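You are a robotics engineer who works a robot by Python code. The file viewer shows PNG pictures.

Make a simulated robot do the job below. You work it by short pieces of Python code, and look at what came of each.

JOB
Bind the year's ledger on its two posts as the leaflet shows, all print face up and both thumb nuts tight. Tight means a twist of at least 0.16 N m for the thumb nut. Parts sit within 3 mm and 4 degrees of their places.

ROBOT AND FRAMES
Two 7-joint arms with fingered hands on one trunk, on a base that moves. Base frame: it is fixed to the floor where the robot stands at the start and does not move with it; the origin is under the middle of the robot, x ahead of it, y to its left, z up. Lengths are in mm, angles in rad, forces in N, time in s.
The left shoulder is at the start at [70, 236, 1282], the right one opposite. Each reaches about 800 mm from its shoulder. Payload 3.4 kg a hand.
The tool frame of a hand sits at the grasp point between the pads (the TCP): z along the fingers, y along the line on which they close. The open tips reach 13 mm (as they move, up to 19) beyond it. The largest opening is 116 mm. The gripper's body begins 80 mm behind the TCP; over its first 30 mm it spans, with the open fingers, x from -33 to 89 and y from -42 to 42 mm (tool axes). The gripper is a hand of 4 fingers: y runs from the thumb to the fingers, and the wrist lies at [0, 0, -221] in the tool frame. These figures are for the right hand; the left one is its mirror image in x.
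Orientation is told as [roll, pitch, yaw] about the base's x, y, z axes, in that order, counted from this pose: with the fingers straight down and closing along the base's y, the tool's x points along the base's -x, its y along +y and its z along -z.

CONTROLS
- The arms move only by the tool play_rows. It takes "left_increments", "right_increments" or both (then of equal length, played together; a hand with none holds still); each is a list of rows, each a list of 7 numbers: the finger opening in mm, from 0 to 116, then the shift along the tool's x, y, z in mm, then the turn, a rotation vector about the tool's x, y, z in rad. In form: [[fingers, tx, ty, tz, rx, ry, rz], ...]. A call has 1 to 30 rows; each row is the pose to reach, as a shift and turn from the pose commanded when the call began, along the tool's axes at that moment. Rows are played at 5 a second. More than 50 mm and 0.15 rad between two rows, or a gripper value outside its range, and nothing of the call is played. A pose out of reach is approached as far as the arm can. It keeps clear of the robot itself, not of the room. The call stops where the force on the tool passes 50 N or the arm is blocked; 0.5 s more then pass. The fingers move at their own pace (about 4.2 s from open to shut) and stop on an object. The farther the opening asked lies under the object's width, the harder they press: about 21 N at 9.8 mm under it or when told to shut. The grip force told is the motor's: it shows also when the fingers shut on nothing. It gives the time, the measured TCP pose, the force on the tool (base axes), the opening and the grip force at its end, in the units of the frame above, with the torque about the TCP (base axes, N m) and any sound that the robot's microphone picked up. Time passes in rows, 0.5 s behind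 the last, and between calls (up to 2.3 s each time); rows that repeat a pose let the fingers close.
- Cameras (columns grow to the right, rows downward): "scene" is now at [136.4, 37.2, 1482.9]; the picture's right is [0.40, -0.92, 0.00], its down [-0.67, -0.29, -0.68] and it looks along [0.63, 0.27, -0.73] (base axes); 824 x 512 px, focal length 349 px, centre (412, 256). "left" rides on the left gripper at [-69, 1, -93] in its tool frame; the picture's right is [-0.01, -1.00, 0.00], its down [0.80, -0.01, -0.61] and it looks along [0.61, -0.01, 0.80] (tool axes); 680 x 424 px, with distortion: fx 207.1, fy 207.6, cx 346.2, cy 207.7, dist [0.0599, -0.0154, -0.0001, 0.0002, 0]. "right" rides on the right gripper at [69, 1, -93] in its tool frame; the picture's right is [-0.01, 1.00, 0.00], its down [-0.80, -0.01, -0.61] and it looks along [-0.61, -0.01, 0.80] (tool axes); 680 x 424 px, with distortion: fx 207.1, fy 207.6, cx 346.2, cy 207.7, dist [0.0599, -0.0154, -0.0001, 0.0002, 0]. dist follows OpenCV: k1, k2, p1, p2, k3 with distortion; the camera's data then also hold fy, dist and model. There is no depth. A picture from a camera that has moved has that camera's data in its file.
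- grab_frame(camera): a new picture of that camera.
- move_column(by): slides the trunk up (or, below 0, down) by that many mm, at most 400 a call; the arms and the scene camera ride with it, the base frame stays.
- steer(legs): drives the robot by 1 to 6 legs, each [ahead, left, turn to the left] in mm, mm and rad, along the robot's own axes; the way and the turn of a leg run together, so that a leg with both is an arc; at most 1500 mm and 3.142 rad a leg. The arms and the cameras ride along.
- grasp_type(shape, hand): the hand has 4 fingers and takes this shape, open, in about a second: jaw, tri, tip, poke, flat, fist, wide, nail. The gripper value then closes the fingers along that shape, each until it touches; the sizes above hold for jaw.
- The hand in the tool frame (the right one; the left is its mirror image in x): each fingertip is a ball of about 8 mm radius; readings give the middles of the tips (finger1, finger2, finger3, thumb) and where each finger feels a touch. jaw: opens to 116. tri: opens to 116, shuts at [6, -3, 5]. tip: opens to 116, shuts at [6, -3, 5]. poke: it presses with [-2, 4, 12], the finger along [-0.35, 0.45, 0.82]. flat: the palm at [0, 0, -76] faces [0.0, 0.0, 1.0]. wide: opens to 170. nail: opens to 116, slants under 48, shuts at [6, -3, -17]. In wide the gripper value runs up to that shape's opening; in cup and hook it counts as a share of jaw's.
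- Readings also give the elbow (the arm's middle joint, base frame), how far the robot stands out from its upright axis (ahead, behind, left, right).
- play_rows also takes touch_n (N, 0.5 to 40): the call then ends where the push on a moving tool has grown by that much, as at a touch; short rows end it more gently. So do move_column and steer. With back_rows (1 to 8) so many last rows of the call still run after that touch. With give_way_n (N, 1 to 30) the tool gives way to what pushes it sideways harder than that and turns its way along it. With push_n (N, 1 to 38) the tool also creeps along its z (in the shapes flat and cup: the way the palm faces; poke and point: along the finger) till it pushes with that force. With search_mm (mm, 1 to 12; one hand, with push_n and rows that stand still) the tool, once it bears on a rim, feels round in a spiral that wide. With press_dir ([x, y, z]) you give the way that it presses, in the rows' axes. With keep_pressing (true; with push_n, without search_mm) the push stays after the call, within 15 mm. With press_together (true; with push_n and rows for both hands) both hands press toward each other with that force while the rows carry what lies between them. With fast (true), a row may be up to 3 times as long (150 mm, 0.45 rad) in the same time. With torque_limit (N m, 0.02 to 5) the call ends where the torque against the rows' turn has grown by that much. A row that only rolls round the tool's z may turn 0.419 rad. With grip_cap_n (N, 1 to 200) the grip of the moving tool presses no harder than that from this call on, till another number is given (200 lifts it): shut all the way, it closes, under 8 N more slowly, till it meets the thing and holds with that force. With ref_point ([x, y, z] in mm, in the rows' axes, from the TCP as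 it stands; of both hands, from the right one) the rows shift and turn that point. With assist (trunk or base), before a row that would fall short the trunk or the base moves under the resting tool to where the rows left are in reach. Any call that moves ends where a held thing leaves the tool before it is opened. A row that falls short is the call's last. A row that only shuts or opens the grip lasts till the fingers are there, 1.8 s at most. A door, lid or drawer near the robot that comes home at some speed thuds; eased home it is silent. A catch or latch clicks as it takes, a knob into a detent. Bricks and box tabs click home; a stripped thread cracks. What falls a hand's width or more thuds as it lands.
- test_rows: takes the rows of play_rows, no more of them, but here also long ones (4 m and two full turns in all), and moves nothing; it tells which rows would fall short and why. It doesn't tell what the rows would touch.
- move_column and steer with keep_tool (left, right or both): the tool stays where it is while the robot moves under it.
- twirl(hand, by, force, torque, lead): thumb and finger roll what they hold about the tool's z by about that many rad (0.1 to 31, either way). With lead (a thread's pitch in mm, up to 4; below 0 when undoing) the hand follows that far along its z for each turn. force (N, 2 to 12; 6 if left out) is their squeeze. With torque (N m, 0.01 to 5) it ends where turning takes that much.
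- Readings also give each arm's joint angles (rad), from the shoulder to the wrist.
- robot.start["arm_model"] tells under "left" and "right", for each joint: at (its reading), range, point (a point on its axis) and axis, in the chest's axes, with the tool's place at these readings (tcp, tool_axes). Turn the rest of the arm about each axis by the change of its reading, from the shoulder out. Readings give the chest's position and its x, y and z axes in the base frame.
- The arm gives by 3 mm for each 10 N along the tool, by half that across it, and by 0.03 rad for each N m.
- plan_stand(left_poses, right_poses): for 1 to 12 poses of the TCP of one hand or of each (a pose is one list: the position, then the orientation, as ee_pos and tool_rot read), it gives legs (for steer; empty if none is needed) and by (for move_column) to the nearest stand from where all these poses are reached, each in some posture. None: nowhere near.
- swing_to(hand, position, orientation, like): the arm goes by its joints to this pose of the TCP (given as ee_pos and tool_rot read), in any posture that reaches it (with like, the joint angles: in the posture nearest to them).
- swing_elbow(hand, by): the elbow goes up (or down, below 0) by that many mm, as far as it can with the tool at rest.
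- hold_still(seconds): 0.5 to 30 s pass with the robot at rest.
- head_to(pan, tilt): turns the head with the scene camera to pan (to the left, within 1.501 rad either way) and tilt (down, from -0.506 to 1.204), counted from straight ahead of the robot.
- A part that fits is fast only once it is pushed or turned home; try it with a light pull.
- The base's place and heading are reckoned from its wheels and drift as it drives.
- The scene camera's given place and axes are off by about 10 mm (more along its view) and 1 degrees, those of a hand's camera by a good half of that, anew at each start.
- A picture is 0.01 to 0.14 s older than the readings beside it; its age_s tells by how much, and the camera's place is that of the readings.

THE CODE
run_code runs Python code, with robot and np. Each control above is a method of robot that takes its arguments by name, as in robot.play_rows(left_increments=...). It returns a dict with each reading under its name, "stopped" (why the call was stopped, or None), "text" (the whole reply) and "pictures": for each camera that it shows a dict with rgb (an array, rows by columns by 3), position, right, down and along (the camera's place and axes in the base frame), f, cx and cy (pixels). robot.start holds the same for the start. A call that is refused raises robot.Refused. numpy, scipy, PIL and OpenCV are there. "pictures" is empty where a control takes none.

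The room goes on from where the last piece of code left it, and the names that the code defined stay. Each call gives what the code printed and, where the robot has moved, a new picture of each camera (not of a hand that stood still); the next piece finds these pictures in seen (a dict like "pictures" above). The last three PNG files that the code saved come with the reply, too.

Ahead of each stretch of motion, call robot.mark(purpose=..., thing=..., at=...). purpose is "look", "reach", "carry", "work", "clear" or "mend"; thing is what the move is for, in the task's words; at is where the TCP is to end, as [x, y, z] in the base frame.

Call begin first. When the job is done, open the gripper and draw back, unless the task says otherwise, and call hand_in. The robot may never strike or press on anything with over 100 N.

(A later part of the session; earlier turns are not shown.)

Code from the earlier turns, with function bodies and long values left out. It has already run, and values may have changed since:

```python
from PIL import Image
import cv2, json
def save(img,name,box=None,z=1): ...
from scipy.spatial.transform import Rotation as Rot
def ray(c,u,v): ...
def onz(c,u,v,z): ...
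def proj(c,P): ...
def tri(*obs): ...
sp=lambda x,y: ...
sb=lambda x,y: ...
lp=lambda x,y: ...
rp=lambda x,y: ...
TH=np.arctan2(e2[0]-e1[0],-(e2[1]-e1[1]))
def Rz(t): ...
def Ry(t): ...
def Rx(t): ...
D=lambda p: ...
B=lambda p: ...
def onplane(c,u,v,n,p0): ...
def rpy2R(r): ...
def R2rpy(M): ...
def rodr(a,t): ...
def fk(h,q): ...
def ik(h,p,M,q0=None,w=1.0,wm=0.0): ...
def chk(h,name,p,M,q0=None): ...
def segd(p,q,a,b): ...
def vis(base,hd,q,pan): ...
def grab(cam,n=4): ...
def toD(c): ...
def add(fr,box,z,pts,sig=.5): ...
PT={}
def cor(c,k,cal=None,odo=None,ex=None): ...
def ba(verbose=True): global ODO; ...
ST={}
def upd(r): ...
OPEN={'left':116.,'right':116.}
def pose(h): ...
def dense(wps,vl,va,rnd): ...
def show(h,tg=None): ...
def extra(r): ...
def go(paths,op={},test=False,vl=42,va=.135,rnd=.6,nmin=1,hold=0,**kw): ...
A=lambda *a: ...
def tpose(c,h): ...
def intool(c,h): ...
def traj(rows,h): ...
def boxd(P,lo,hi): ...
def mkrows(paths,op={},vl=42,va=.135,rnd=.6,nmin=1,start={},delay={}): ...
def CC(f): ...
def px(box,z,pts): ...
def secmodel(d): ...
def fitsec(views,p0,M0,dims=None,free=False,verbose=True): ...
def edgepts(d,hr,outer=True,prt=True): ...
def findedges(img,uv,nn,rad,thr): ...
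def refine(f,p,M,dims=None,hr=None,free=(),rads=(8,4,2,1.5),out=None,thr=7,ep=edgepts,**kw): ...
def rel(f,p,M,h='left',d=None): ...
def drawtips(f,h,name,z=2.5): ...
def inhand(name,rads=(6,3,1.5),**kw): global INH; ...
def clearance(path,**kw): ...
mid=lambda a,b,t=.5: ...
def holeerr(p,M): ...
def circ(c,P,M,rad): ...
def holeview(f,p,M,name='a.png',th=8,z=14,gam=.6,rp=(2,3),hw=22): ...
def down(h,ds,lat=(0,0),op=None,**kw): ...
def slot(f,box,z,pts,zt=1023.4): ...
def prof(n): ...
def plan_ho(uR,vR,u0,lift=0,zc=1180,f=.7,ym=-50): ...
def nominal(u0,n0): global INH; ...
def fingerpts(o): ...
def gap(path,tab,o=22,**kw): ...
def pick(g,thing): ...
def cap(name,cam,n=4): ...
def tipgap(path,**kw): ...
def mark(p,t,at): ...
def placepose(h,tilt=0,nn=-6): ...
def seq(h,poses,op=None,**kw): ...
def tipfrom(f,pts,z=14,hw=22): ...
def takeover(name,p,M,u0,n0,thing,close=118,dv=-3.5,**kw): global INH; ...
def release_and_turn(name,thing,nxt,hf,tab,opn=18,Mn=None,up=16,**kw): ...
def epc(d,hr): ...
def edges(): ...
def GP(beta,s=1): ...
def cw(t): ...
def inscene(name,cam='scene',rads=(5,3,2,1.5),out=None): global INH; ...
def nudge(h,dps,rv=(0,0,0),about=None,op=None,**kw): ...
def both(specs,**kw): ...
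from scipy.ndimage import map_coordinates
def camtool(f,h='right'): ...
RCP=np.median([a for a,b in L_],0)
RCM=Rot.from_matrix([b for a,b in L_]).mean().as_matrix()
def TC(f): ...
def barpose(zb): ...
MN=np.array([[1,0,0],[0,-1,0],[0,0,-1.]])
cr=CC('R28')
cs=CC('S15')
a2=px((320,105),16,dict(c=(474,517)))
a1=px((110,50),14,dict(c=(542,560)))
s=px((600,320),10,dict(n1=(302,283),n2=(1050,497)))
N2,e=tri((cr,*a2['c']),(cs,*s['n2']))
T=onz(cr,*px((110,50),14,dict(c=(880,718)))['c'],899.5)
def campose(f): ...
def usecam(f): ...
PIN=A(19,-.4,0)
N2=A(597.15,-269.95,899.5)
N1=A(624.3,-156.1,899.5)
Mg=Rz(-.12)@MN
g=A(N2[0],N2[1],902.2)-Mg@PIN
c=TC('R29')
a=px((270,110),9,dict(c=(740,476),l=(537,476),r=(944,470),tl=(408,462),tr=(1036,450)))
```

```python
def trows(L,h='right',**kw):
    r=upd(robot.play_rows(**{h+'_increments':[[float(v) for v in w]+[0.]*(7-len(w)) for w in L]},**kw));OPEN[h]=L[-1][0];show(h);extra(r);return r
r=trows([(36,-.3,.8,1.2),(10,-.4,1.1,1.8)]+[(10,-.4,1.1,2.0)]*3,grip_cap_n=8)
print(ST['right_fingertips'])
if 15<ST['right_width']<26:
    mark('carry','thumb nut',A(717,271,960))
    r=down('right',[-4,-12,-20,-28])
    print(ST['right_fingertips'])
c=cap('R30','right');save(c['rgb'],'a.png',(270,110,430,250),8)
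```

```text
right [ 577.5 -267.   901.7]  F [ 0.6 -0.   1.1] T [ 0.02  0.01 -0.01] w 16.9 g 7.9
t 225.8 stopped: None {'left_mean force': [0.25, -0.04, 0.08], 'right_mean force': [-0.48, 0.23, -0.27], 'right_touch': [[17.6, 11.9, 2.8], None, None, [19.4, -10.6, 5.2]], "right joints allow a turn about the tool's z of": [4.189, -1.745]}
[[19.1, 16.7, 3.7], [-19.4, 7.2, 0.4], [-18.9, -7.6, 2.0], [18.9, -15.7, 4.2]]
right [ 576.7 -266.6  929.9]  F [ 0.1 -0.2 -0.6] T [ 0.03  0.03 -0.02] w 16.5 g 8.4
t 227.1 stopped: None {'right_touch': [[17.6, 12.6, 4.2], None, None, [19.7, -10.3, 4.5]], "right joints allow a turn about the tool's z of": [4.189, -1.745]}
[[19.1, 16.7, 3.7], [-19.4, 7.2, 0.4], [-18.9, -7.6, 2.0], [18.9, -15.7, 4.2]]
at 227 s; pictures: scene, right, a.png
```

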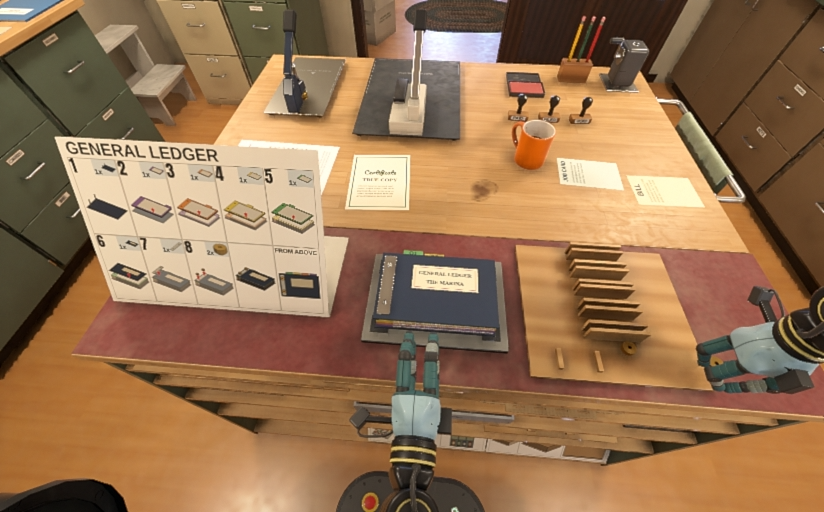

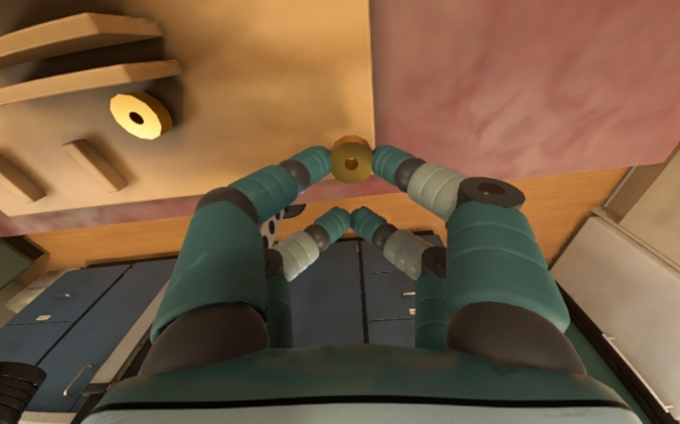

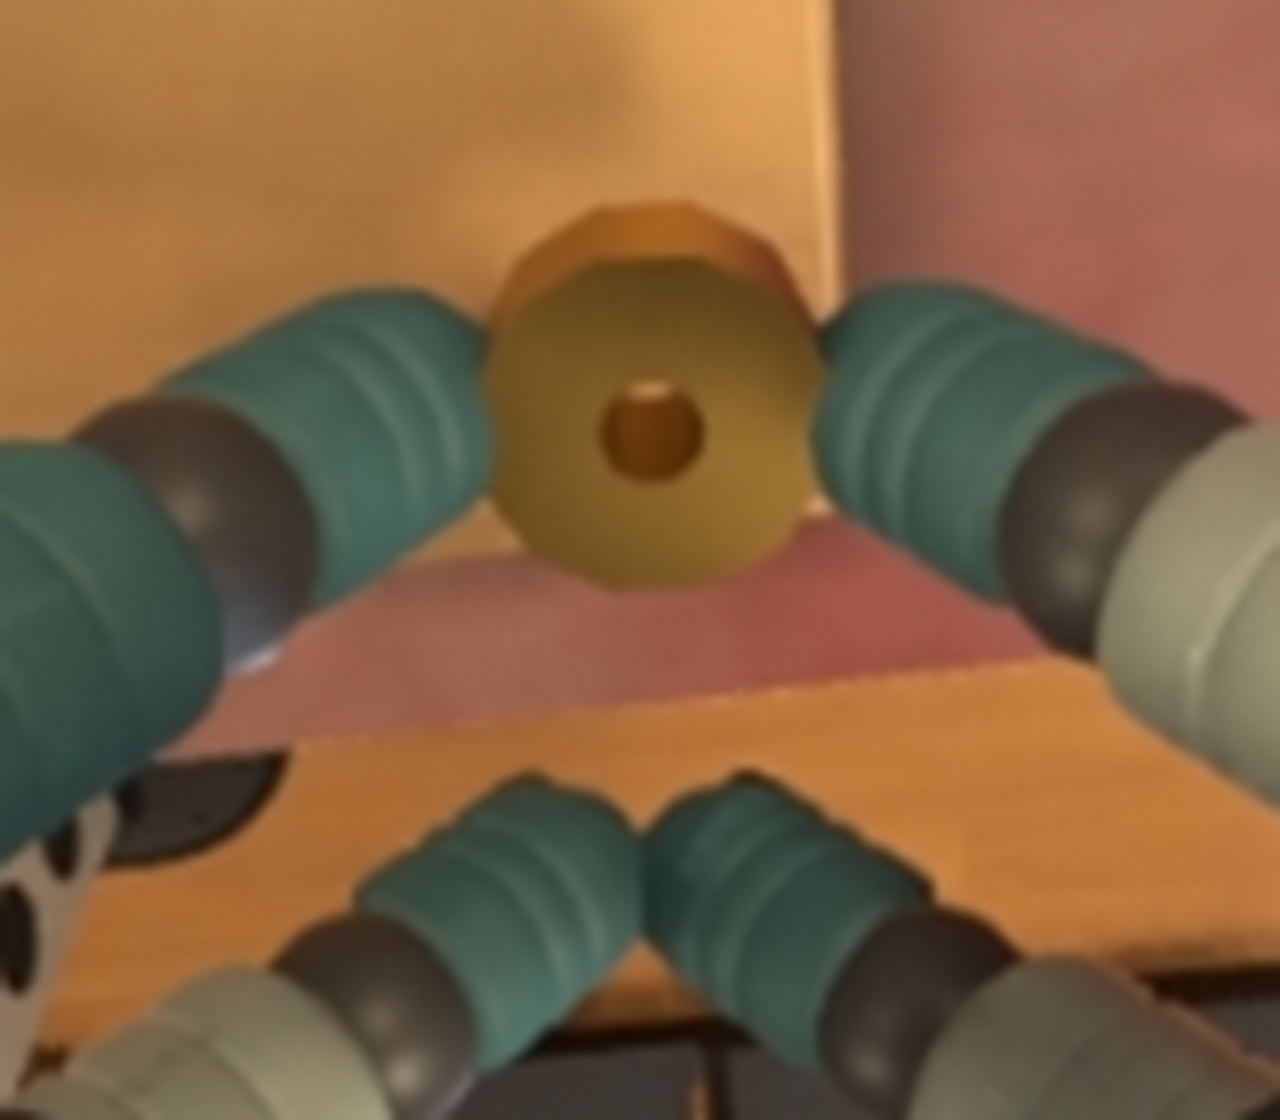

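```python
from scipy.optimize import least_squares
def nutpts(x,R=11.9,hh=8.,rh=3.3,H=12.):
    M=Rot.from_rotvec([x[3],x[4],0]).as_matrix()@Rz(x[5]);P=[];Nn=[];tag=[]
    for k in range(12):
        a0=np.radians(30*k);n=A(np.cos(a0),np.sin(a0),0);t=A(-n[1],n[0],0)
        for s_ in(-1.8,0,1.8):
            q=n*R*np.cos(np.radians(15))+t*s_
            if k not in(3,9): P.append(q);Nn.append(n);tag.append(0)
            if k in(0,1,11): P.append(q+[0,0,hh]);Nn.append(n);tag.append(1)
    for a0 in np.radians(np.arange(50,311,20)):
        n=A(np.cos(a0),np.sin(a0),0);P.append(n*rh);Nn.append(n);tag.append(2)
    for a0 in np.radians([165,180,195]):
        n=A(np.cos(a0),np.sin(a0),0);P.append(n*rh+[0,0,H]);Nn.append(n);tag.append(3)
    return x[:3]+np.array(P)@M.T,np.array(Nn)@M.T,np.array(tag)
def edgefind(c,P,Nn,rad):
    img=c['rgb'].astype(float);uv=proj(c,P);d=proj(c,P+Nn*.2)-uv;d/=np.linalg.norm(d,axis=1)[:,None];ts=np.arange(-rad,rad+.01,.1);out=[];w=[]
    for q,e in zip(uv,d):
        S=np.stack([map_coordinates(img[...,j],[q[1]+ts*e[1],q[0]+ts*e[0]],order=3,prefilter=False) for j in range(3)],1)
        g=np.linalg.norm(np.gradient(S,axis=0),axis=1);i=np.argmax(g);out.append(q+ts[i]*e);w.append(0 if i in(0,len(ts)-1) else min(1,g[i]))
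    return np.array(out),d,np.array(w)
def nutfit(f,x0=(19,-.3,1.5,0,0,0),name=None,hh=8.,R=11.9,fix=None):
    c=TC(f);x=np.array(x0,float)
    for rad in(2.5,1.5,1.2):
        P,Nn,tag=nutpts(x,R,hh);E,d,w=edgefind(c,P,Nn,rad);w[tag==3]=0
        fn=lambda y:np.r_[w*((proj(c,nutpts(y,R,hh)[0])-E)*d).sum(1),y[3]*5,(y[2]-x0[2])*.3]
        o=least_squares(fn,x,loss='soft_l1',f_scale=.2);x=o.x
    if name:
        z=16;x0_,y0_=315,125;im=cv2.resize(c['rgb'][y0_:y0_+70,x0_:x0_+70],None,fx=z,fy=z,interpolation=cv2.INTER_CUBIC)
        for u,v in proj(c,nutpts(x,R,hh)[0]): cv2.circle(im,(int((u-x0_+.5)*z),int((v-y0_+.5)*z)),3,(0,255,255),-1)
        Image.fromarray(im).save(name)
    print(f,x.round(3),'rms',np.sqrt(np.mean(o.fun**2)).round(2));return x
nutfit('R29',(18.6,.8,3,0,0,0),'a.png');xn=nutfit('R30',(19,-.2,1.5,0,0,0),'b.png')
for yaw in np.arange(-3,2.7,.6):
    M=Rz(yaw)@MN;chk('right','yaw %.1f'%yaw,A(736,271,955)-M@PIN,M)
```

```text
R29 [18.557  0.775  2.695 -0.006  0.037 -0.049] rms 0.13
R30 [18.445  0.405  1.464 -0.008  0.04  -0.037] rms 0.19
right yaw -3.0 [ 1.437 -0.214 -1.794  0.744 -1.515  1.345  2.395] err 0.1 margin 0.19 elbow [ 563.   47. 1243.]
right yaw -2.4 [ 1.427 -0.243 -1.78   0.723 -1.532  1.353  1.805] err 0.1 margin 0.16 elbow [ 560.   54. 1241.]
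right yaw -1.8 [ 1.432 -0.232 -1.784  0.781 -1.536  1.35   1.252] err 0.1 margin 0.17 elbow [ 561.   51. 1242.]
right yaw -1.2 [ 1.448 -0.191 -1.799  0.884 -1.533  1.339  0.713] err 0.1 margin 0.21 elbow [ 565.   41. 1245.]
right yaw -0.6 [ 1.469 -0.138 -1.817  0.99  -1.527  1.323  0.163] err 0.1 margin 0.26 elbow [ 569.   26. 1250.]
right yaw 0.0 [ 1.349 -0.067 -1.623  1.064  1.395 -1.434  2.72 ] err 0.0 margin 0.28 elbow [ 569.    8. 1223.]
right yaw 0.6 [ 1.392 -0.036 -1.685  1.092  1.462 -1.396  2.118] err 0.0 margin 0.37 elbow [ 572.   -0. 1232.]
right yaw 1.2 [ 1.395 -0.03  -1.685  1.065  1.469 -1.393  1.484] err 0.0 margin 0.37 elbow [ 572.   -2. 1233.]
right yaw 1.8 [ 1.349 -0.381 -2.546  0.055 -0.484  1.383  2.982] err 129.1 margin 0.02 elbow [ 541.   78. 1206.]
right yaw 2.4 [ 1.659 -0.381 -2.546  0.621 -0.58   1.163  2.982] err 25.4 margin 0.02 elbow [ 553.   78. 1282.]
at 227 s; pictures: a.png, b.png
```

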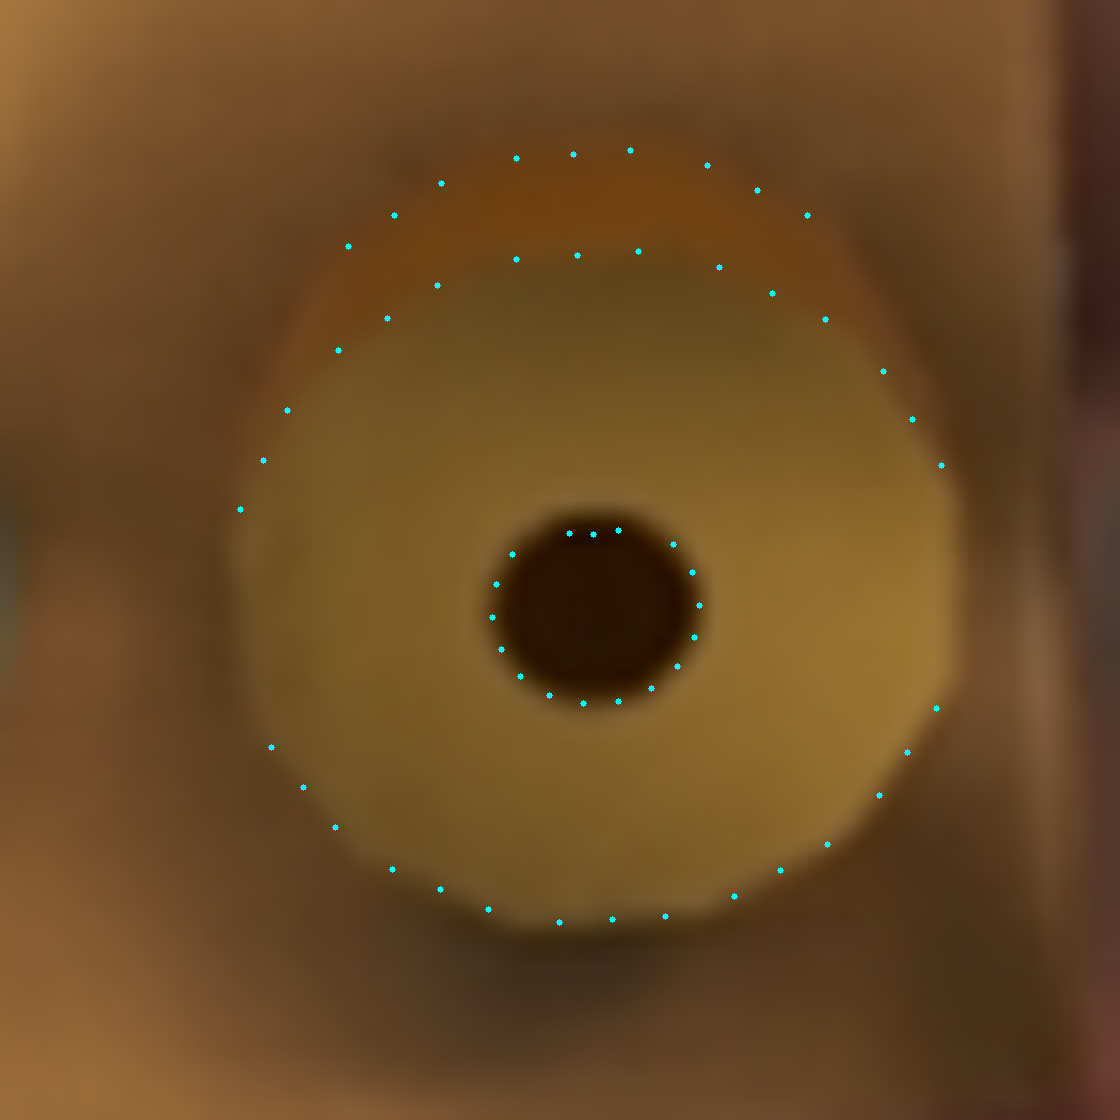

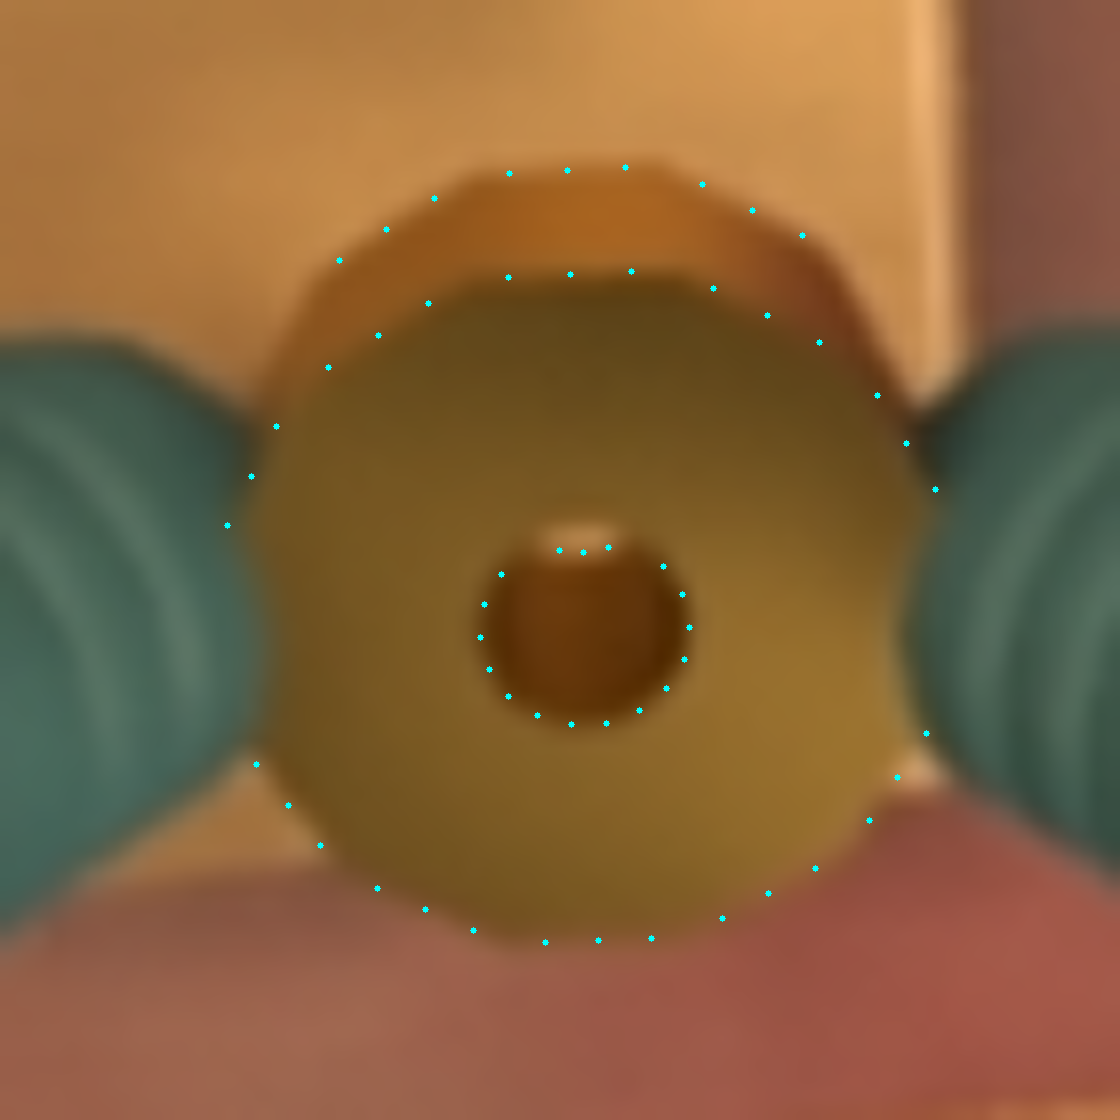

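```python
xn=nutfit('R30',(18.5,.4,1.5,0,0,0),hh=9)
usecam('R30');pr,Mr=pose('right');NUT=A(xn[0],xn[1],0)
Mt=Rz(2.0)@MN;g=A(736.1,271.0,968)-Mt@NUT
PR=[(pr+A(5,20,45),Rz(.05)@MN),(A(680,60,1000),Rz(1.1)@MN),(g+A(-2,-8,28),Rz(1.95)@MN),(g,Mt)]
rows=mkrows({'right':PR});t=robot.test_rows(**rows)['text'];print(len(rows['right_increments']),t)
if t.startswith('every row'):
    mark('carry','thumb nut',g-[0,0,9])
    r=go({'right':PR})
    c=cap('R31','right');save(c['rgb'],'a.png',None,2.2)
    c=cap('L64','left');save(c['rgb'],'b.png',(290,0,400,80),12)
    xn=nutfit('R31',xn,hh=9);print(ST['right_joint angles'])
```

```text
R30 [17.965  0.41   2.484 -0.011  0.011 -0.044] rms 0.15
20 every row is in reach
right fingertips at the last pose, as now bent (base frame): [[588.0, 548.0, 961.0], [609.0, 514.0, 964.0], [599.0, 504.0, 964.0], [565.0, 523.0, 961.0]]
right [746.5 254.9 965. ] err [ 3.3  0.4 -3. ] [-0.005  0.002 -0.006] F [-0.3  0.5 -1.5] T [ 0.02  0.   -0.01] w 16.4 g 7.5
t 232.2 stopped: None {'right_touch': [[17.2, 12.3, 3.9], None, None, [18.7, -10.2, 4.1]], "right joints allow a turn about the tool's z of": [5.585, -0.349]}
R31 [18.056  0.41   2.299  0.018  0.014 -0.036] rms 0.23
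[1.501, -0.089, -1.805, 0.958, -1.497, 1.349, -2.519]
at 232 s; pictures: scene, right, a.png, b.png
```

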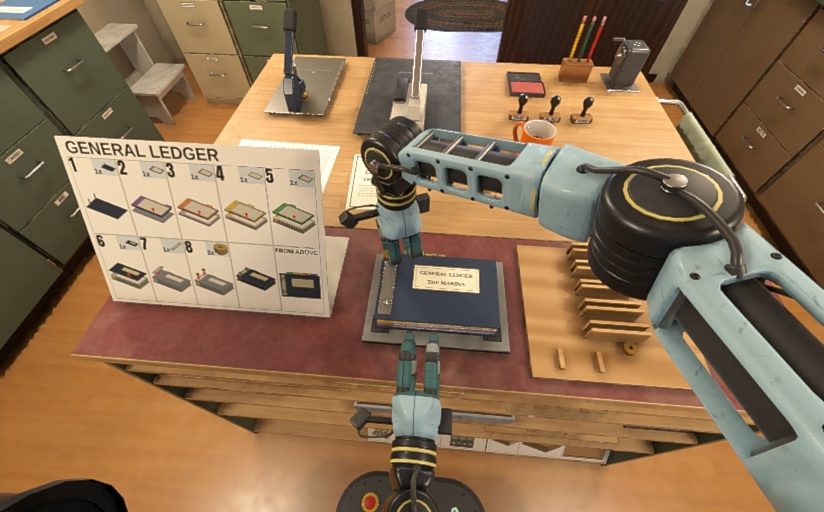

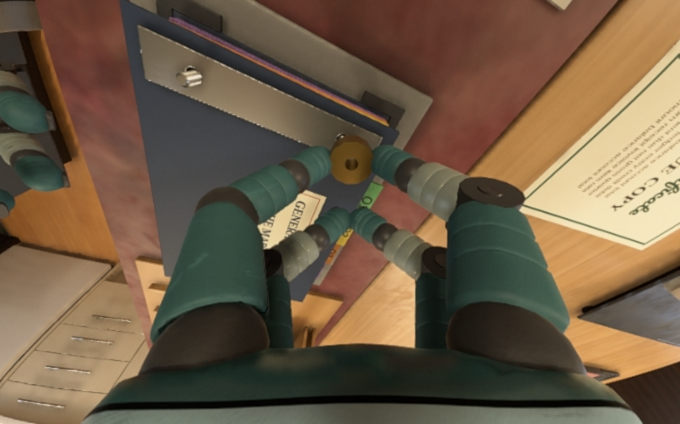

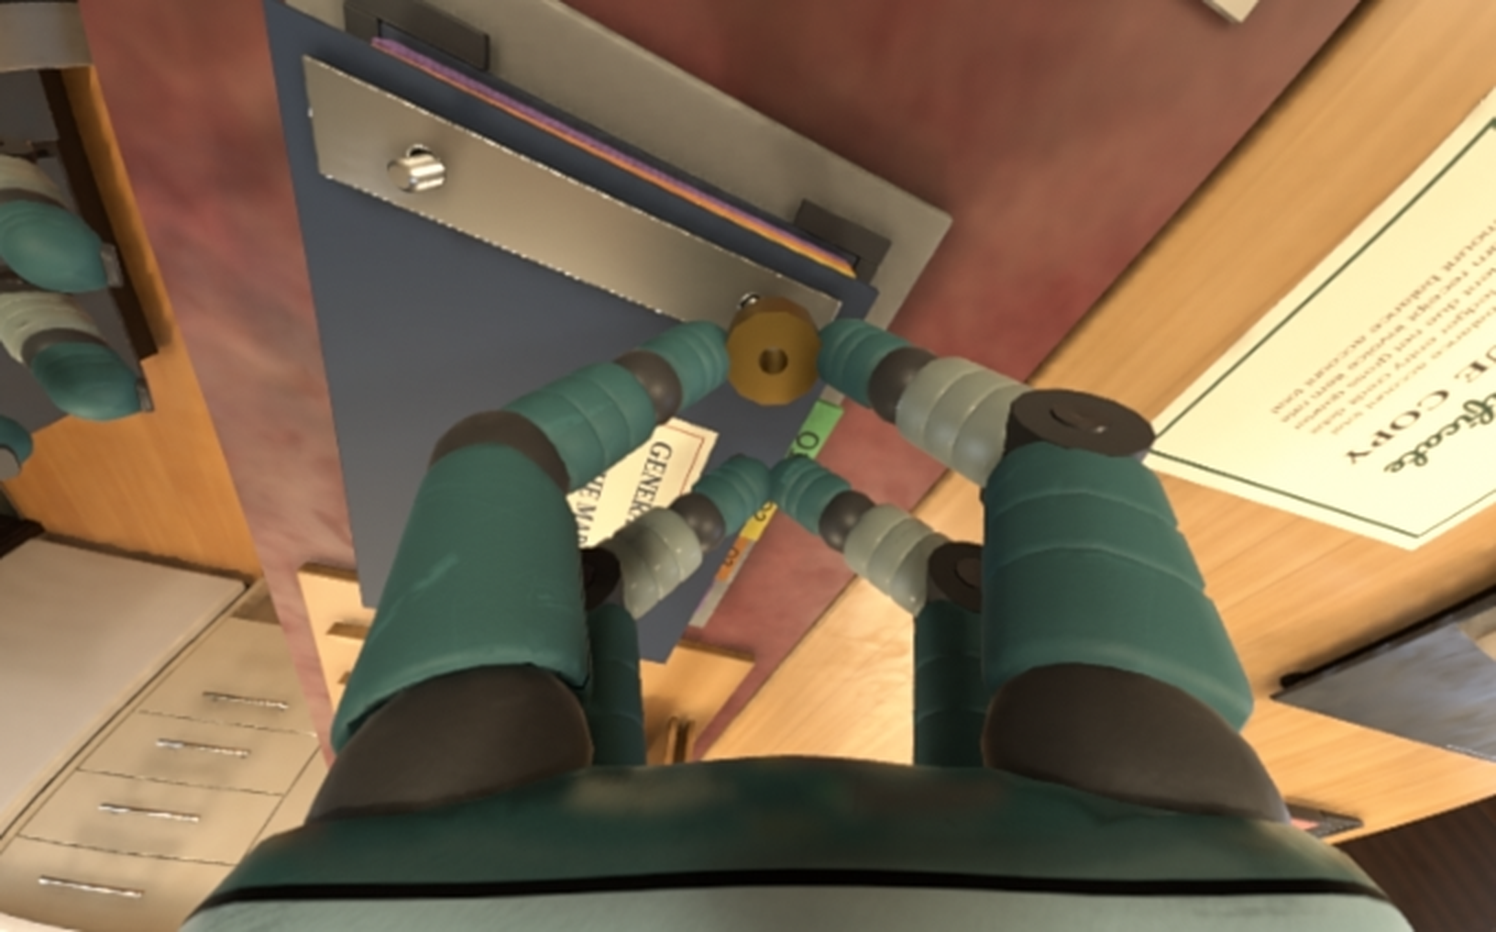

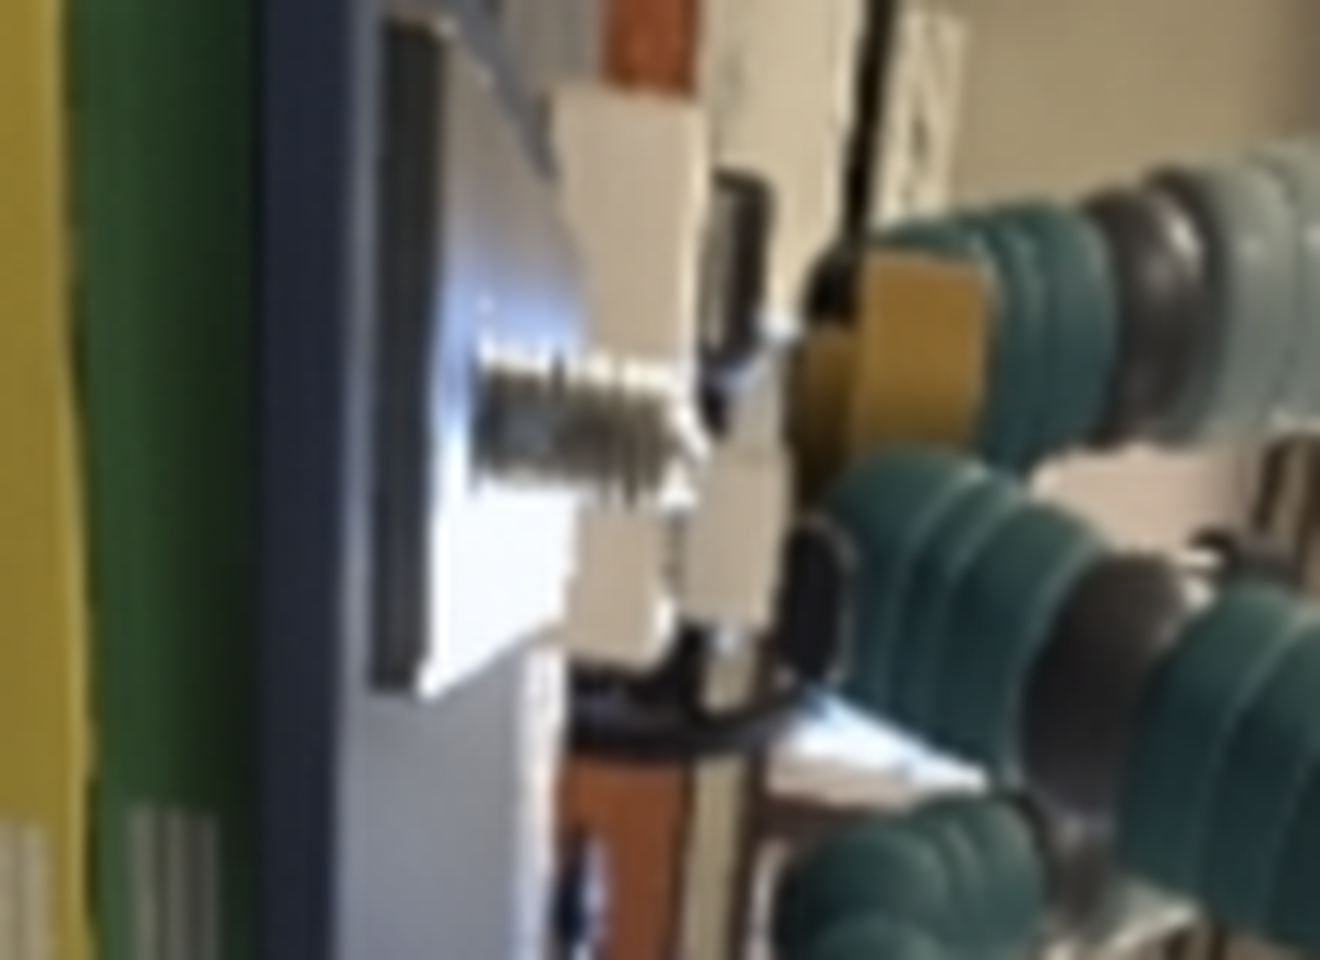

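```python
def barmodel(x):
    # x: centre x,y,z(top), yaw
    M=Rz(x[3]);P=[];Nn=[]
    for s_ in np.linspace(-59,59,40):
        for sg in(1,-1): P.append([s_,11*sg,0]);Nn.append([0,sg,0])
    for s_ in np.linspace(-9,9,10):
        for sg in(1,-1): P.append([62*sg,s_,0]);Nn.append([sg,0,0])
    return A(*x[:3])+np.array(P)@M.T,np.array(Nn,float)@M.T
def over(f,pts,name,box,z):
    c=CC(f);im=cv2.resize(c['rgb'][box[1]:box[3],box[0]:box[2]],None,fx=z,fy=z,interpolation=cv2.INTER_CUBIC)
    for u,v in proj(c,pts): cv2.circle(im,(int((u-box[0]+.5)*z),int((v-box[1]+.5)*z)),2,(0,255,255),-1)
    Image.fromarray(im).save(name)
ring=lambda P,r,n=24:np.array([P+r*A(np.cos(t),np.sin(t),0) for t in np.linspace(0,6.283,n,endpoint=False)])
pts=np.vstack([barmodel([695.6,271.5,935.3,.005])[0],ring(PT['pn1'],2),ring(PT['pf1'],2),ring(PT['pf1']-[0,0,10.7],3),ring(PT['pn1']-[0,0,10.7],3)])
over('R31',pts,'a.png',(125,15,245,115),11);over('R31',pts,'b.png',(290,100,410,200),11)
over('R27',pts,'c.png',(250,20,370,210),6)
```

```text
at 232 s; pictures: a.png, b.png, c.png
```

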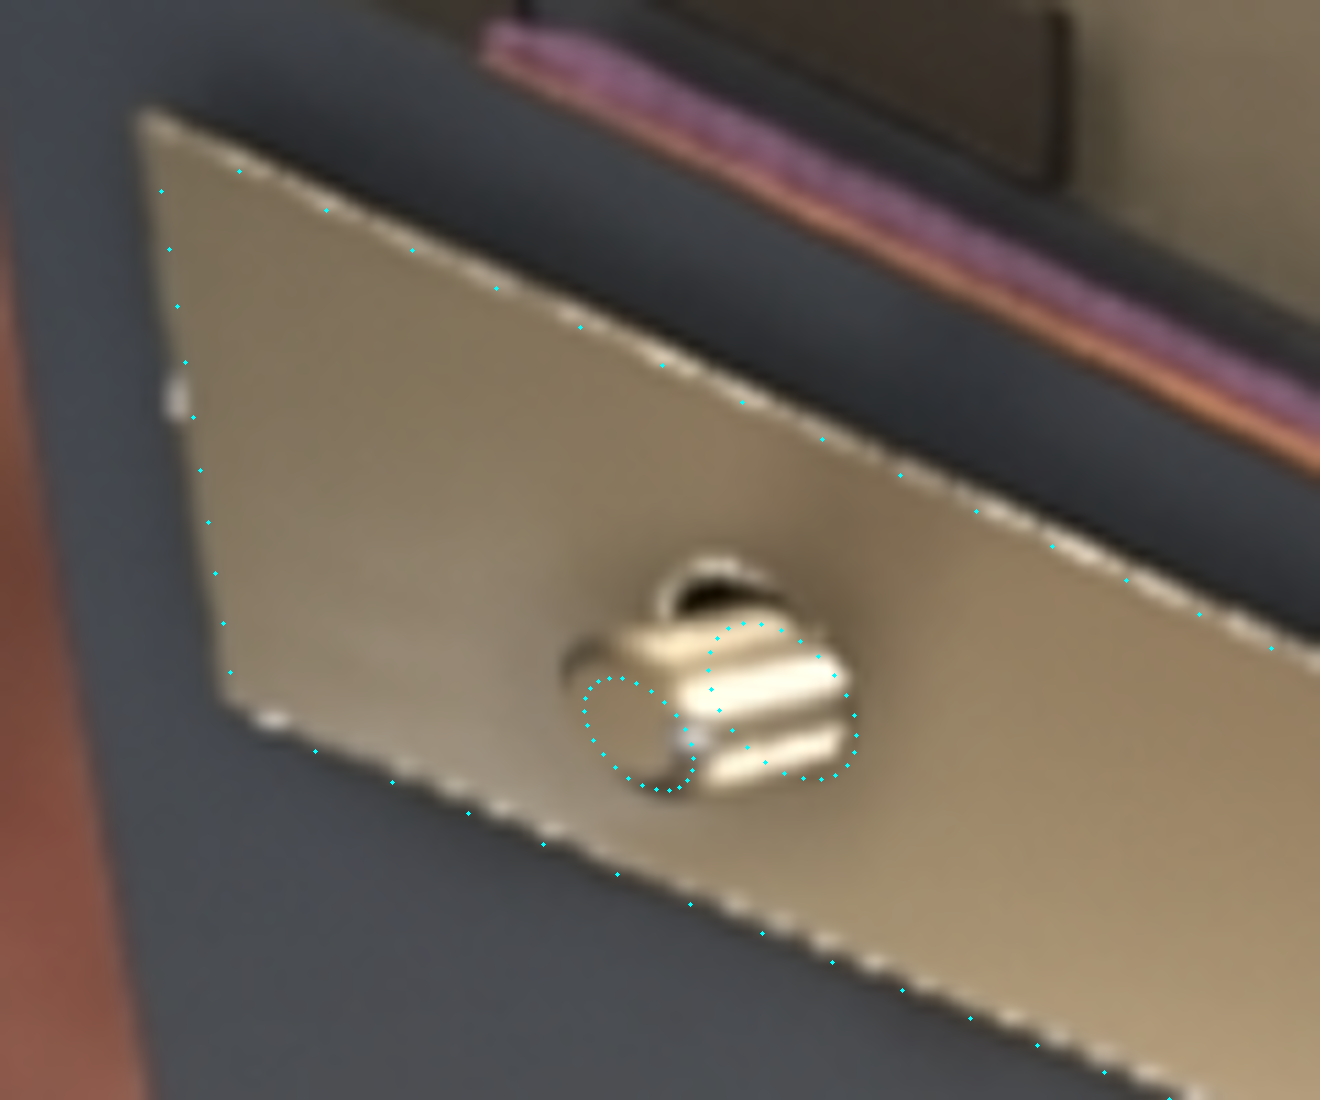

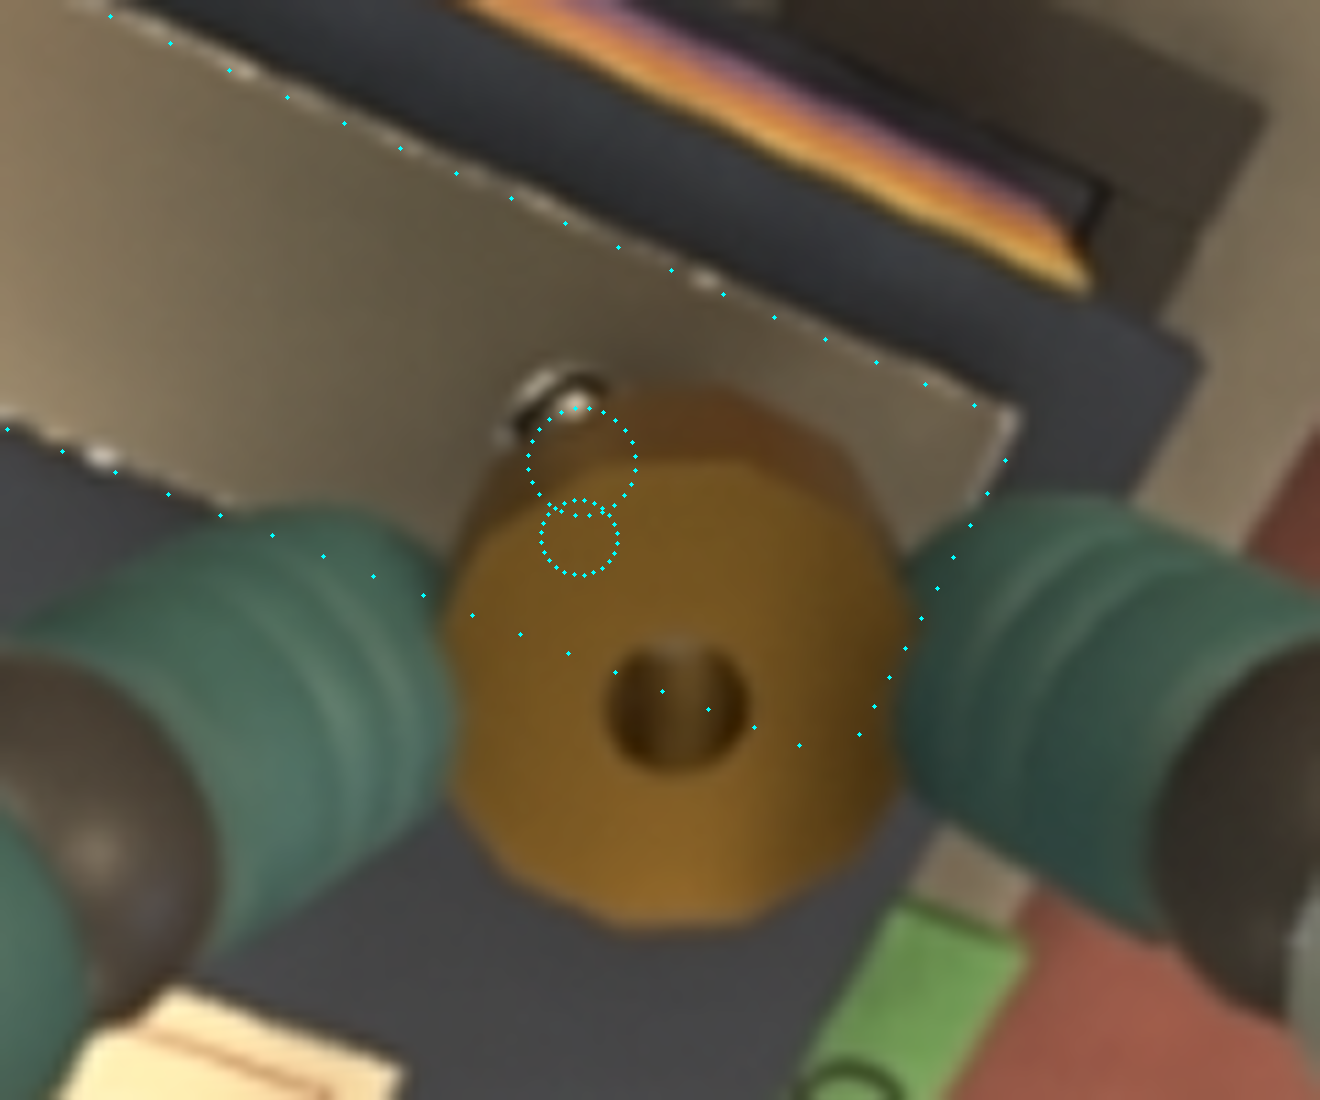

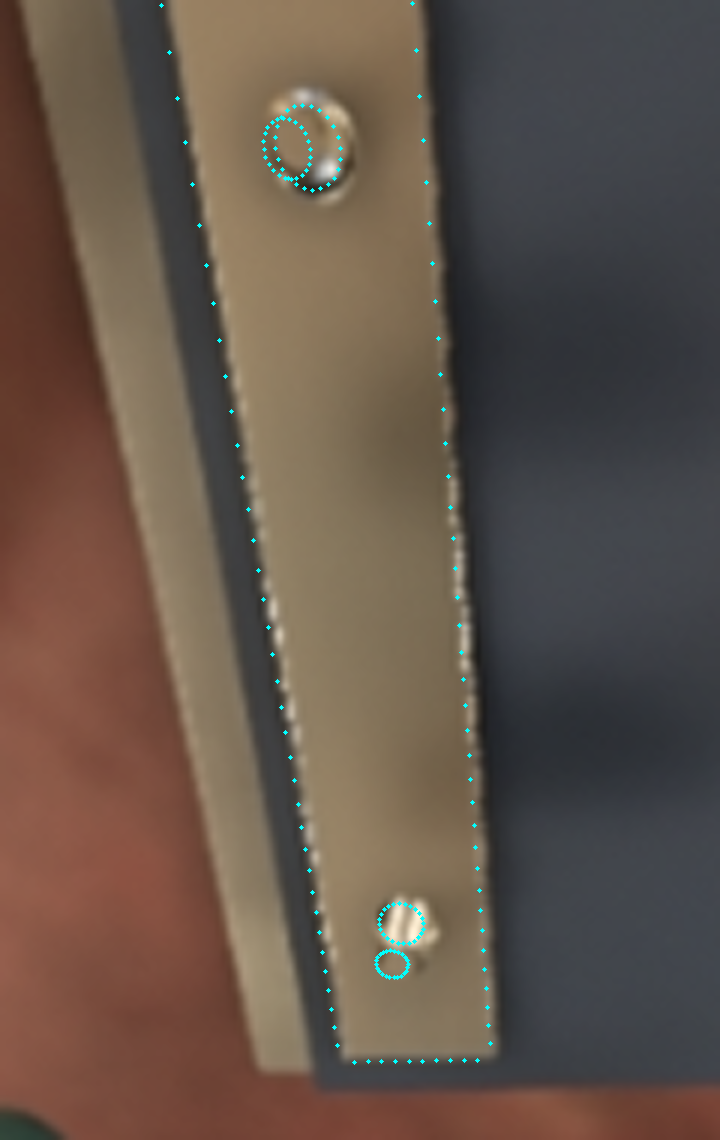

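```python
cr=CC('R31');p,M=campose('R31')
PB=onz(cr,*px((290,100),11,dict(c=(578,448)))['c'],935.3)
nb=p+M@A(18.2,.4,15);nt=p+M@A(18.2,.4,2);print('post',PB,'nut bottom',nb,'err',(PB-nb).round(2),M.round(3),pose('right')[1].round(3))
cl=CC('L64');b=px((290,0),12,dict(h1=(863,250),h2=(990,262),c1=(792,325),c2=(855,328),c3=(785,450),post=(690,438),barL=(580,275),barR=(560,625)))
for k in b: print(k,onplane(cl,*b[k],A(1,0,0),A({'post':656,'barL':757.6,'barR':757.6}.get(k,739),0,0)).round(1))
```

```text
post [735.415 272.145 935.3  ] nut bottom [740.596 272.574 951.254] err [ -5.18  -0.43 -15.95] [[-0.41   0.912 -0.002]
 [ 0.912  0.41  -0.005]
 [-0.004 -0.004 -1.   ]] [[-0.411  0.912 -0.002]
 [ 0.912  0.411 -0.005]
 [-0.004 -0.004 -1.   ]]
h1 [739.  283.5 955.7]
h2 [739.  283.9 965. ]
c1 [739. 279. 951.]
c2 [739.  279.4 955.7]
c3 [739.  272.1 951.5]
post [656.  270.1 945.3]
barL [757.6 280.9 934.2]
barR [757.6 259.4 934.4]
at 232 s; pictures: none, as the robot has not moved
```

```python
r=down('right',[1.2,2.5,3.5],lat=(-5.0,-1.15))
c=cap('R32','right');over('R32',pts,'a.png',(290,100,410,200),11);over('R32',pts,'c.png',(125,15,245,115),11)
c=cap('L65','left');save(c['rgb'],'b.png',(290,0,400,80),12)
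p,M=campose('R32');print(p+M@A(18.2,.4,15))
```

```text
right [741.  254.9 963.4]  F [-0.5  0.  -0.8] T [-0.03  0.01  0.  ] w 16.4 g 7.8
t 233.2 stopped: None {'right_touch': [[17.8, 11.3, 4.4], None, None, [18.9, -10.0, 3.9]], "right joints allow a turn about the tool's z of": [5.585, -0.349]}
[734.387 269.865 947.488]
at 233 s; pictures: scene, right, a.png, c.png, b.png
```

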